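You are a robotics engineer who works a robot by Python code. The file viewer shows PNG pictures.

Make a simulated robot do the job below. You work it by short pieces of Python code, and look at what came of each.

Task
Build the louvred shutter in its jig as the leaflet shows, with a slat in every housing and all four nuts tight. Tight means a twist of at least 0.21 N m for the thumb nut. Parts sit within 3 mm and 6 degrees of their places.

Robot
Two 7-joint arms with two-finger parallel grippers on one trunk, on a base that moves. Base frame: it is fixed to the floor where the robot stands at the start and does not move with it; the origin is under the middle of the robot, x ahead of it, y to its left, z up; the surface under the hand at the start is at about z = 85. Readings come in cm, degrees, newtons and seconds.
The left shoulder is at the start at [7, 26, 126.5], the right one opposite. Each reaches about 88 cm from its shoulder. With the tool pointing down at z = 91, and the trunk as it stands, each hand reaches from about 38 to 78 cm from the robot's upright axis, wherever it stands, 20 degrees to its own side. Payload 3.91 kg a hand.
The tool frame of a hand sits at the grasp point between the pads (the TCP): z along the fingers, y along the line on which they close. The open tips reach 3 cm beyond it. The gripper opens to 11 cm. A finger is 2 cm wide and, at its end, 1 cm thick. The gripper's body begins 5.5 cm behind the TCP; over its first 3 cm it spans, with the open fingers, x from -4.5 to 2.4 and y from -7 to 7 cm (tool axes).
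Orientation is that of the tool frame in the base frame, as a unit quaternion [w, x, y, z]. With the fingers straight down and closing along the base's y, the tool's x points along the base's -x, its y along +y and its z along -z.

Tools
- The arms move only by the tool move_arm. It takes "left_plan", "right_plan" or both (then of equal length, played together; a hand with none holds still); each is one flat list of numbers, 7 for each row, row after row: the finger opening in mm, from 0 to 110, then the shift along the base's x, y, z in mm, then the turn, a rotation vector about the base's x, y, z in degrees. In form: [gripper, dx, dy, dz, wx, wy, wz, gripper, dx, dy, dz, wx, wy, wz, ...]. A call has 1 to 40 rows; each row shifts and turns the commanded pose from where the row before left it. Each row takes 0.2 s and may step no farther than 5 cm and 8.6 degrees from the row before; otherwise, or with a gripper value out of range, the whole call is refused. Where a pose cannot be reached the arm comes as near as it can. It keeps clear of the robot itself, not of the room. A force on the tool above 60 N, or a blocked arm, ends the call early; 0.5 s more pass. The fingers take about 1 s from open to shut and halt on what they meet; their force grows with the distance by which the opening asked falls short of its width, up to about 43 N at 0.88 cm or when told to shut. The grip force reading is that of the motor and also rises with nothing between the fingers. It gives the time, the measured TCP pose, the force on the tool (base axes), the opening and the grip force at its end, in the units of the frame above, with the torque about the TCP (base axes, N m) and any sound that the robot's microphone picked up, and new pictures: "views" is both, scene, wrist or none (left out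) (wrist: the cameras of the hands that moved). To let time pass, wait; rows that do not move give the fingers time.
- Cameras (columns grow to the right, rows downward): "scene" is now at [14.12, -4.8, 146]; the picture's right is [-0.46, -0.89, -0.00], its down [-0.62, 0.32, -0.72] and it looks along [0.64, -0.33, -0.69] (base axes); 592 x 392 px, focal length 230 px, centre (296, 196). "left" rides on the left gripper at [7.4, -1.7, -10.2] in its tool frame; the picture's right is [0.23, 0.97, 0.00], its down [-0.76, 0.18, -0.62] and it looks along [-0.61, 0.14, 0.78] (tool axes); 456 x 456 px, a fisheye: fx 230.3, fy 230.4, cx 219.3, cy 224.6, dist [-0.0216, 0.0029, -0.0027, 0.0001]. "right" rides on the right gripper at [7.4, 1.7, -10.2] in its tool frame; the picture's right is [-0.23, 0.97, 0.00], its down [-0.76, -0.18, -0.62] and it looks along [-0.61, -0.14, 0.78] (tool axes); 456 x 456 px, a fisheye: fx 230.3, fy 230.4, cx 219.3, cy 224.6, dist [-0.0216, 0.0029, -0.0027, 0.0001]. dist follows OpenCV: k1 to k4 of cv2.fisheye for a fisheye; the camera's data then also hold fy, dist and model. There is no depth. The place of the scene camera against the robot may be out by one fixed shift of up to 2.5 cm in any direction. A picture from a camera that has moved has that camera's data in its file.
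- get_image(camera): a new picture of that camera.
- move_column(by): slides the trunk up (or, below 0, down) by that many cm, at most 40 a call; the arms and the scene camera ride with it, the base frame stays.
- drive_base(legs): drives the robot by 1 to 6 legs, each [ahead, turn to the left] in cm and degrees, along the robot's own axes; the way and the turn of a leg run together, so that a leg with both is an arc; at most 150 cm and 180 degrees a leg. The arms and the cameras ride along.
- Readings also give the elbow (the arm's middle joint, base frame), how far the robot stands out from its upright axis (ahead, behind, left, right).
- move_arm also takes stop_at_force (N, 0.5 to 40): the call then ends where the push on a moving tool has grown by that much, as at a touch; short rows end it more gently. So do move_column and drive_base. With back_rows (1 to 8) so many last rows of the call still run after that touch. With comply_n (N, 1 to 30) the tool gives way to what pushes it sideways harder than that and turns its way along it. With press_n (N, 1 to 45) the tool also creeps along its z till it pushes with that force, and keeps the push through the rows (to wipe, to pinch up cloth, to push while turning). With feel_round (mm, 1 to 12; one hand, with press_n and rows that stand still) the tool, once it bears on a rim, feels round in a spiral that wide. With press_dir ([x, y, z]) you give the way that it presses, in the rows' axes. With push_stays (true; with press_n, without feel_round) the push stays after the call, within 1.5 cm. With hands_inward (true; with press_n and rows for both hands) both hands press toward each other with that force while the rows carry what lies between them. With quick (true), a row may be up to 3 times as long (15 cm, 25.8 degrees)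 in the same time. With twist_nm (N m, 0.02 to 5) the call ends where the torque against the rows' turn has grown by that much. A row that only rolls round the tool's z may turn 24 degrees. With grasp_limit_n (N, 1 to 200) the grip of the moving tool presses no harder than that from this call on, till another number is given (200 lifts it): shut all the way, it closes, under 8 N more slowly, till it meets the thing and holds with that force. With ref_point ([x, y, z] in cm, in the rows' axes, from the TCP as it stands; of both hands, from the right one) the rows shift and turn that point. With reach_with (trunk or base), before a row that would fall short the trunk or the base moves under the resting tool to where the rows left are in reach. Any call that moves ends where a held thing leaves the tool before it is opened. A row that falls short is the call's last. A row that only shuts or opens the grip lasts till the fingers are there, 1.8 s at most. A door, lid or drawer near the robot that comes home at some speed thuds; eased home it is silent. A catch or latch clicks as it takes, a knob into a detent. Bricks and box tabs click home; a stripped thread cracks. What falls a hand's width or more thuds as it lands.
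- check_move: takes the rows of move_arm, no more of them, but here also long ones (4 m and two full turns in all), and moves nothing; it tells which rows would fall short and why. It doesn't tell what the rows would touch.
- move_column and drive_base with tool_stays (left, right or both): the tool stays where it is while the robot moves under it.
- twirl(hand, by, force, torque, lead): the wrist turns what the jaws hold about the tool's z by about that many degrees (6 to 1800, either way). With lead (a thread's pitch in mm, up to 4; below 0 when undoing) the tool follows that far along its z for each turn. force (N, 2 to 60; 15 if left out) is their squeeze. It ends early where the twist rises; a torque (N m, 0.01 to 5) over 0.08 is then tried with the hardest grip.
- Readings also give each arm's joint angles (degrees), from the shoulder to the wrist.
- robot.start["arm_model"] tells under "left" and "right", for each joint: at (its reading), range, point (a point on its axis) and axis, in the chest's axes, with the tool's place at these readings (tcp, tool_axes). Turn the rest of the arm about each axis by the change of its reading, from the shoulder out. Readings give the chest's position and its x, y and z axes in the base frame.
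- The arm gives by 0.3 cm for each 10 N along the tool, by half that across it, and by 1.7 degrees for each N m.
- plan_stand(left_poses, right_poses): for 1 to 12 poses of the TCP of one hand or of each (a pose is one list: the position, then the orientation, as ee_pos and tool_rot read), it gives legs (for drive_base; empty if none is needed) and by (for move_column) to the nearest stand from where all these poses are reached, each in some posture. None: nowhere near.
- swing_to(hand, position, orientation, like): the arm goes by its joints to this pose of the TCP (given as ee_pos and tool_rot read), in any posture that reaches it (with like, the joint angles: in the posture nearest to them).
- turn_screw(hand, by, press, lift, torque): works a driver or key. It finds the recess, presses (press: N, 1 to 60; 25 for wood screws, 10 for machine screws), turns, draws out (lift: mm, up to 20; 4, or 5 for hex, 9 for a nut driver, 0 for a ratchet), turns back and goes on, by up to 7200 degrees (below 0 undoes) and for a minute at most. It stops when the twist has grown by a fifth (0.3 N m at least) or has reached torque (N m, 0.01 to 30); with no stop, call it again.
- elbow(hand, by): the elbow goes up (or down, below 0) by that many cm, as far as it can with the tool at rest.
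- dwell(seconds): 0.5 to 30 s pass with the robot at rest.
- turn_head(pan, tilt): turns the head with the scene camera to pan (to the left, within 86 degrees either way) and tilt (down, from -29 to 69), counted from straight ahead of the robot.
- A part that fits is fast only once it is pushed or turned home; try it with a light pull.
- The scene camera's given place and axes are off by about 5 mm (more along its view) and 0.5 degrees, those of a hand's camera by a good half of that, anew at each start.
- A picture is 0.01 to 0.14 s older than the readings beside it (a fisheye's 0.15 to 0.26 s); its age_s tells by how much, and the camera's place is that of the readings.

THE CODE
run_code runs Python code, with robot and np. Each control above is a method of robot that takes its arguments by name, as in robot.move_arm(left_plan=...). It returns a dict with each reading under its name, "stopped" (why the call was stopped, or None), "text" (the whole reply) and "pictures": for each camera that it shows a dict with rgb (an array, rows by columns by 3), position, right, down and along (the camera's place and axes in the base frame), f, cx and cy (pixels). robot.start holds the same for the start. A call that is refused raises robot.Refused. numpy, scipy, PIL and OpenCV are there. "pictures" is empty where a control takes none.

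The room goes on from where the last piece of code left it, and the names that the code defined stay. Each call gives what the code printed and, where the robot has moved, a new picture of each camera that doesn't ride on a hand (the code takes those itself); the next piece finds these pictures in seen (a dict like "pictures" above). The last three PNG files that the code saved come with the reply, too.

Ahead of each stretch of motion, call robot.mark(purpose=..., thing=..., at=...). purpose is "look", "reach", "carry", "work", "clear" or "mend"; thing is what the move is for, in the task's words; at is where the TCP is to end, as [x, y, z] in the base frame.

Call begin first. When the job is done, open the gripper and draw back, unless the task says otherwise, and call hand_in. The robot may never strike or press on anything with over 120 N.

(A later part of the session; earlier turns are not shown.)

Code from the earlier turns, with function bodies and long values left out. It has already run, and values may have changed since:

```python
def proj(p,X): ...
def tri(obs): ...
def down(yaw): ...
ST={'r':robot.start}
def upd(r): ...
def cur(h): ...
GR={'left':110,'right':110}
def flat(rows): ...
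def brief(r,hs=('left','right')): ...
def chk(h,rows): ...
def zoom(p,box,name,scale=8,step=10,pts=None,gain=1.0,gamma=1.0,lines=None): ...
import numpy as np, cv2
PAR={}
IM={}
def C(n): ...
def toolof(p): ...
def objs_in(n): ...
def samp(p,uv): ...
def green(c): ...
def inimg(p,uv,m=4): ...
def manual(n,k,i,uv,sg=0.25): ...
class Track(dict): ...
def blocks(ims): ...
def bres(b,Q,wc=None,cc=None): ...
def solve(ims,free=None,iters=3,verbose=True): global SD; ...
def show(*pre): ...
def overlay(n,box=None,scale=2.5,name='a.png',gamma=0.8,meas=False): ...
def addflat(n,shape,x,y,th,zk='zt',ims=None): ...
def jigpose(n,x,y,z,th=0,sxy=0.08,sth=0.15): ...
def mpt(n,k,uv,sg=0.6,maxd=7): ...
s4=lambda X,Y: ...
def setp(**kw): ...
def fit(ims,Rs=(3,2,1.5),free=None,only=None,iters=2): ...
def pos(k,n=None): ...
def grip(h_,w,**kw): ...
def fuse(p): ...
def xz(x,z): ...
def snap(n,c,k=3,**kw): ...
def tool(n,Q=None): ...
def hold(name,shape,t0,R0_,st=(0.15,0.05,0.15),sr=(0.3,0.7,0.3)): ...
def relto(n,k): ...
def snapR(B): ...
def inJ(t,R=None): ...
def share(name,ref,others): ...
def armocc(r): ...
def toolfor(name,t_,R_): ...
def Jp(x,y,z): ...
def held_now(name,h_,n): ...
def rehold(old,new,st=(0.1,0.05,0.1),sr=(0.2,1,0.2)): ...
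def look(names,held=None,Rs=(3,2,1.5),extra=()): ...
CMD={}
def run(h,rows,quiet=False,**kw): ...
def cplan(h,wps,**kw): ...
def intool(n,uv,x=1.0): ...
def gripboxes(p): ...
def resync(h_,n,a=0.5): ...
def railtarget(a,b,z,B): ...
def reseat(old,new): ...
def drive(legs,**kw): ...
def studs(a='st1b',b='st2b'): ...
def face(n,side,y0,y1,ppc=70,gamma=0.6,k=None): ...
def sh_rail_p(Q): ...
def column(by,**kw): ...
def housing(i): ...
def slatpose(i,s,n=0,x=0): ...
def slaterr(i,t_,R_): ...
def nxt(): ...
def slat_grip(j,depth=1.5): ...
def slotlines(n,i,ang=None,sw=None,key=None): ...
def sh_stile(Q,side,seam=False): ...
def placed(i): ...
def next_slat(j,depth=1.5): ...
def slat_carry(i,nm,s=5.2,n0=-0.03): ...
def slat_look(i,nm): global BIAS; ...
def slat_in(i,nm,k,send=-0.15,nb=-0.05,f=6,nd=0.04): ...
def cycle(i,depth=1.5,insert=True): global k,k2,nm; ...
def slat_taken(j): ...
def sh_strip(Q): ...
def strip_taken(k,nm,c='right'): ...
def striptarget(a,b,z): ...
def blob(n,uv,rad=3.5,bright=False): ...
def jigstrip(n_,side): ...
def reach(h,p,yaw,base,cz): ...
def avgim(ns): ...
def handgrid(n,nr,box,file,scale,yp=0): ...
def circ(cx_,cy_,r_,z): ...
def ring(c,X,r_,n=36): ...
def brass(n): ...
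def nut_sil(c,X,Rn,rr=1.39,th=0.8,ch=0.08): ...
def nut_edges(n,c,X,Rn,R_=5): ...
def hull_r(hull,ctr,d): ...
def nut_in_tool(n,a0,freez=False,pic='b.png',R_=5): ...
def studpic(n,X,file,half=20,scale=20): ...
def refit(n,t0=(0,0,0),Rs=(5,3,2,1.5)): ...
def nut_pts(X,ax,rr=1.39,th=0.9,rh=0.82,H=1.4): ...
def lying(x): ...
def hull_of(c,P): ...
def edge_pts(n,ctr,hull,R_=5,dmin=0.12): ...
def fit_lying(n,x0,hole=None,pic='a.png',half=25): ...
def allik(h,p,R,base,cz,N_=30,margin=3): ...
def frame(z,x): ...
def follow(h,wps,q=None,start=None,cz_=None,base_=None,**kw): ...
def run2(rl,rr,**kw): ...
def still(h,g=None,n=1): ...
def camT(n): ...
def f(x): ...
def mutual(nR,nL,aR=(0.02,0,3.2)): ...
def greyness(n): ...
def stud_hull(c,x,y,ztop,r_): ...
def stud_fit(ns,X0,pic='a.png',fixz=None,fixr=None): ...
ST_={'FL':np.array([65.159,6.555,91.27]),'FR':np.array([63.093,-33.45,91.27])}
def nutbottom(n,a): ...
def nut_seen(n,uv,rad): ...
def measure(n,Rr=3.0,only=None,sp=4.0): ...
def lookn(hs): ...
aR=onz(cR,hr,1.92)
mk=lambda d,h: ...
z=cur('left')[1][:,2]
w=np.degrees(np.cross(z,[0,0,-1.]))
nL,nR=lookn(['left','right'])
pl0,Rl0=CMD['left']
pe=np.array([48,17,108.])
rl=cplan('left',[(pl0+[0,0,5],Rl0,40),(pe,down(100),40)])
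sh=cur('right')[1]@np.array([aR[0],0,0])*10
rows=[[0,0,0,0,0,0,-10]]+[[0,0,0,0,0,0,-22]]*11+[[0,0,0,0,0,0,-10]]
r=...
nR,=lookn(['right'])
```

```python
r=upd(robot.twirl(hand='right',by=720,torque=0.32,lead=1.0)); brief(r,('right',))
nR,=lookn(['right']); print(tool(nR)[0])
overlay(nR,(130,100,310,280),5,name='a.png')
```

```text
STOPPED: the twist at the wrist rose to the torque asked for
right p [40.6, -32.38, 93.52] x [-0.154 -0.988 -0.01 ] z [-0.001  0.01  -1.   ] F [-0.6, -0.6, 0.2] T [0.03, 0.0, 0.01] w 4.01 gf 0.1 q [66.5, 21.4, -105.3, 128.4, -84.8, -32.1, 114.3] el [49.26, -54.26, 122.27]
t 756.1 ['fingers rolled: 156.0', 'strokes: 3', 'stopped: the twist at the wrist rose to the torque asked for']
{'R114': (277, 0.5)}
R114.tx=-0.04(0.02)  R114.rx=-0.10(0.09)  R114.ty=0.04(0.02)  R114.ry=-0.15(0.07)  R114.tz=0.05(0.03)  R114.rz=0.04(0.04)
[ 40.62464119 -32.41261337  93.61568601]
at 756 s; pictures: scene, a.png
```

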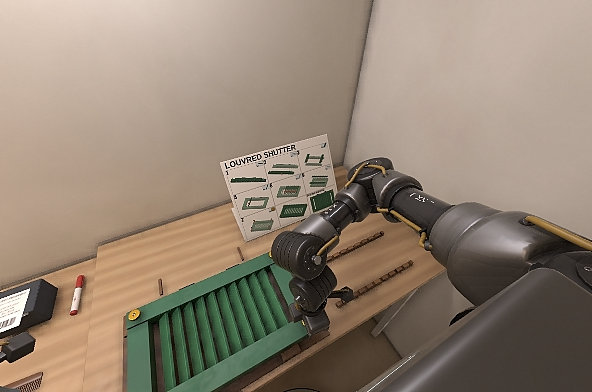

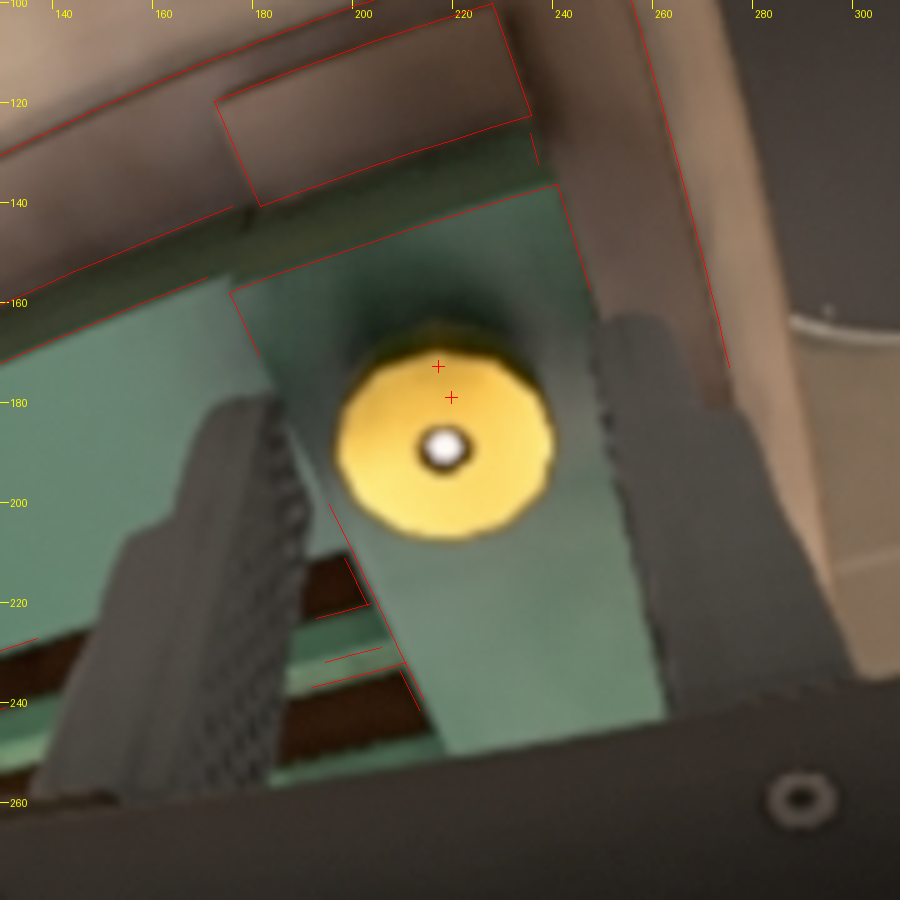

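```python
CMD['right']=[cur('right')[0].copy(),cur('right')[1]]; GR['right']=40
p0,R0=CMD['right']; pe=np.array([50,-42,108.])
rr=cplan('right',[(p0+[0,0,5],R0,40),(pe,down(88),50)]); chk('right',rr)
robot.mark(purpose='clear',thing='thumb nut',at=pe.tolist())
r=run('right',np.vstack([rr,still('right',50,2)]))
k=nxt(); nR,nL,nS='R%d'%k,'L%d'%k,'S%d'%k; look({nR:'right',nL:'left',nS:'scene'})
print([k_ for k_ in PAR if k_.startswith(('ps0.','cs1p.','rl1p.'))])
overlay(nR,None,2,name='a.png'); zoom(IM[nL],(0,0,456,456),'b.png',2,step=0); zoom(IM[nS],(100,230,360,392),'c.png',4.5,step=0)
```

```text
check: every row is in reach
right p [49.91, -42.05, 108.05] x [-0.04  -0.999 -0.   ] z [ 0.006 -0.    -1.   ] F [0.3, -0.1, -0.1] T [0.04, 0.0, -0.01] w 5.01 gf 0.2 q [102.0, 37.2, -115.4, 131.1, -70.1, -4.7, 90.2] el [47.25, -63.68, 142.78]
t 758.2 ["right joints allow a turn about the tool's z of: [80.0, -260.0]"]
   meas-cmd [-0.09 -0.05  0.05] [-0.01 -0.32 -0.27]
{'R115': (320, 0.47), 'L115': (356, 0.33), 'S115': (711, 0.3)}
R115.tx=-0.02(0.05)  R115.rx=0.03(0.07)  R115.ty=0.05(0.04)  R115.ry=0.06(0.07)  R115.tz=0.03(0.04)  R115.rz=0.04(0.06)
['rl1p.x', 'rl1p.y', 'rl1p.th', 'ps0.s', 'ps0.x', 'ps0.ry', 'cs1p.x', 'cs1p.y', 'cs1p.th']
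at 758 s; pictures: scene, a.png, b.png, c.png
```

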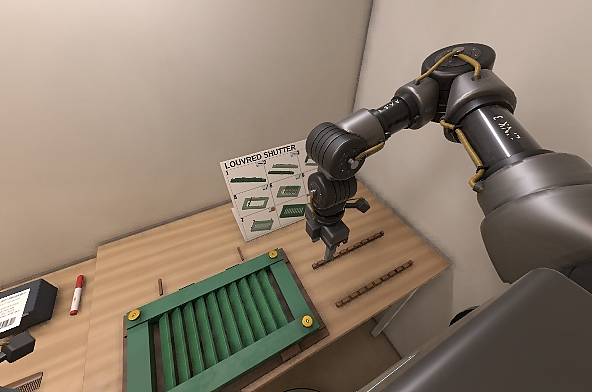

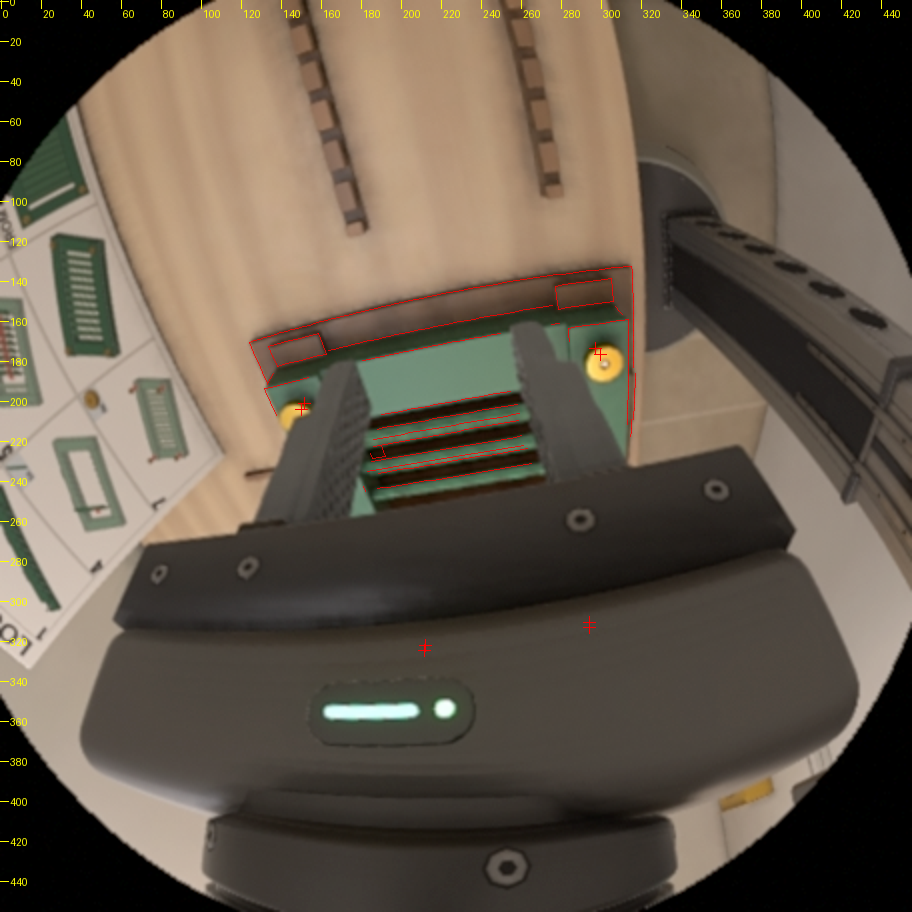

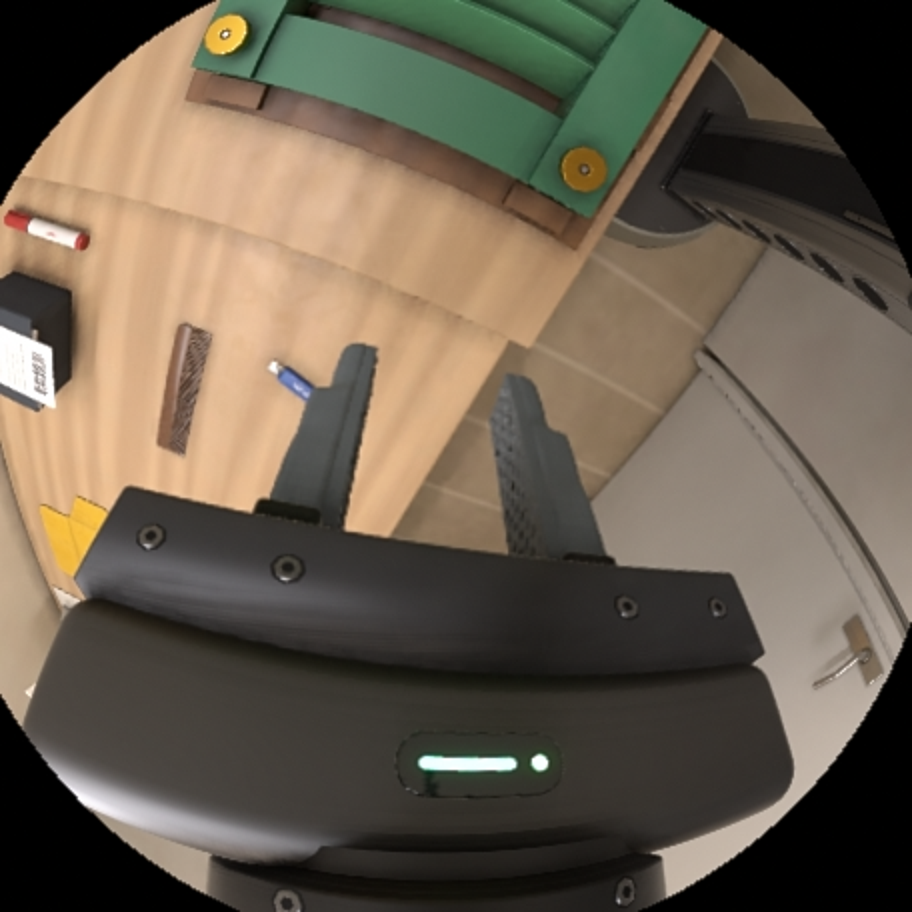

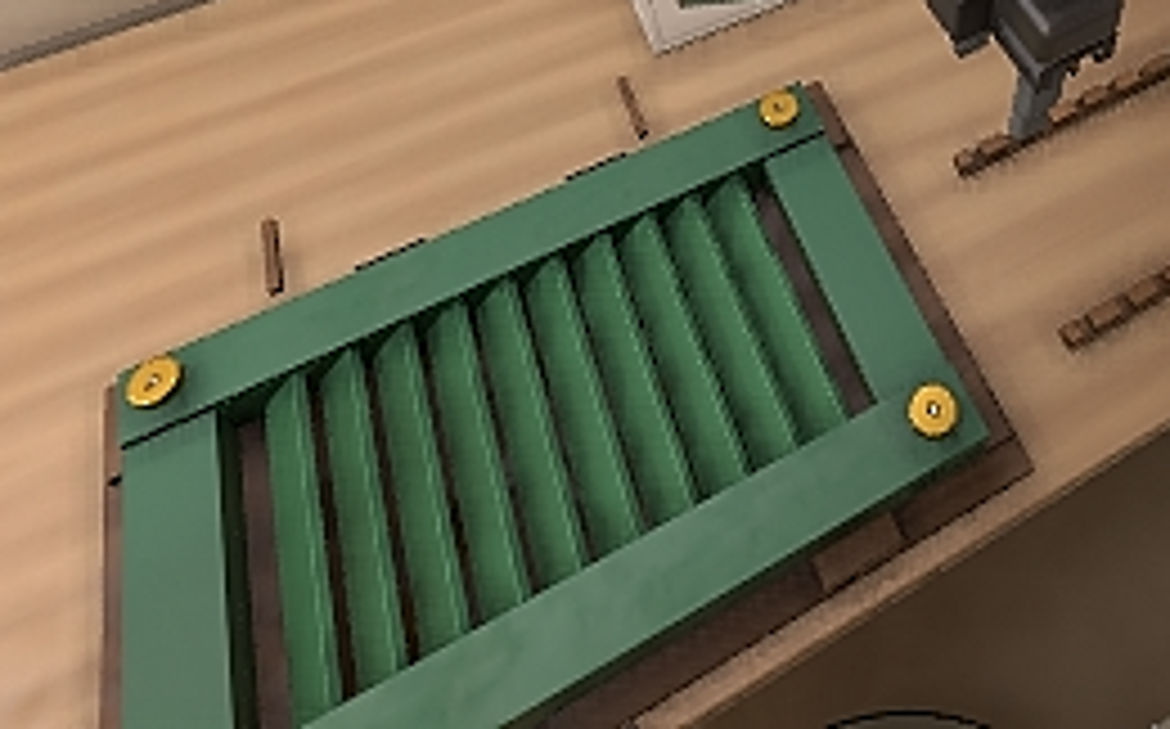

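```python
ns=[nR,nL,nS,'R112','L112']
pre=tuple(n+'.' for n in ns)+('cs1p.','cs2p.','rl1p.','rl2p.')+tuple('ps%d.'%i for i in range(10))
fit(ns,(3,2,1.5),free=lambda q:q.startswith(pre))
for k_ in ['cs1p','cs2p','rl1p','rl2p']+['ps%d'%i for i in range(10)]:
    t_,a_=inJ(*pos(k_,None)); print(k_,t_,a_,{q.split('.')[1]:round(float(PAR[q]),2) for q in PAR if q.startswith(k_+'.')})
def nut_top(obs):
    X,res=tri([(C(n),blob(n,uv,rad,True)) for n,uv,rad in obs]); return np.round(inJ(X,np.eye(3))[0],2)
for nm,X in ST_.items():
    for n in (nR,nL,nS):
        uv=proj(C(n),X+[0,0,0.12])
        if 0<uv[0]<IM[n]['rgb'].shape[1] and 0<uv[1]<IM[n]['rgb'].shape[0]: print(nm,n,np.round(uv,1))
print(ST['r']['left_gripper_width'],ST['r']['right_gripper_width'],ST['r']['left_ee_pos'],ST['r']['right_ee_pos'])
```

```text
{'R115': (319, 0.34), 'L115': (340, 0.16), 'S115': (710, 0.27), 'R112': (592, 0.41), 'L112': (474, 0.31)}
cs1p [11.26 -0.02  4.2 ] [ 0.    0.   -0.03] {'x': 0.01, 'y': -0.02, 'th': -0.03}
cs2p [-11.35  -0.05   4.2 ] [0.   0.   0.08] {'x': -0.1, 'y': -0.05, 'th': 0.08}
rl1p [  0.11 -20.03   0.  ] [ 0.    0.   90.04] {'x': 0.11, 'y': -0.03, 'th': 0.04}
rl2p [-0.11 20.07  0.  ] [ 0.    0.   90.05] {'x': -0.11, 'y': 0.07, 'th': 0.05}
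ps0 [ 0.   13.08  3.12] [45.   -0.08  0.11] {'s': 0.25, 'x': -0.0, 'ry': -0.12}
ps1 [0.01 9.89 3.1 ] [45.   -0.08  0.12] {'s': 0.23, 'x': -0.0, 'ry': -0.11}
ps2 [0.02 6.7  3.09] [45.   -0.08  0.11] {'s': 0.21, 'x': -0.0, 'ry': -0.12}
ps3 [0.03 3.52 3.07] [4.5e+01 4.0e-02 2.3e-01] {'s': 0.19, 'x': -0.0, 'ry': 0.05}
ps4 [0.04 0.3  3.08] [ 4.5e+01 -2.0e-02  1.7e-01] {'s': 0.2, 'x': -0.0, 'ry': -0.03}
ps5 [ 0.05 -2.86  3.04] [45.    0.08  0.27] {'s': 0.14, 'x': -0.0, 'ry': 0.11}
ps6 [ 0.06 -6.05  3.02] [45.    0.09  0.29] {'s': 0.11, 'x': -0.0, 'ry': 0.13}
ps7 [ 0.07 -9.26  3.03] [ 4.5e+01 -2.0e-02  1.7e-01] {'s': 0.12, 'x': 0.0, 'ry': -0.03}
ps8 [  0.08 -12.46   3.03] [ 4.5e+01 -4.0e-02  1.5e-01] {'s': 0.13, 'x': -0.0, 'ry': -0.06}
ps9 [  0.09 -15.67   3.04] [45.   -0.07  0.13] {'s': 0.14, 'x': -0.0, 'ry': -0.09}
FL R115 [211.9 329. ]
FL L115 [112.3  17.6]
FL S115 [133.1 314.5]
FR R115 [148.  209.3]
FR S115 [272.6 253.2]
NL R115 [295.  317.6]
NL L115 [291.5  84.6]
NR R115 [301.7 181.8]
NR S115 [306.8 320.7]
4.0 5.01 [47.99, 16.89, 108.19] [49.91, -42.05, 108.05]
at 758 s; pictures: none, as the robot has not moved
```

Request:
hand_in()

```text
Handed in.
```

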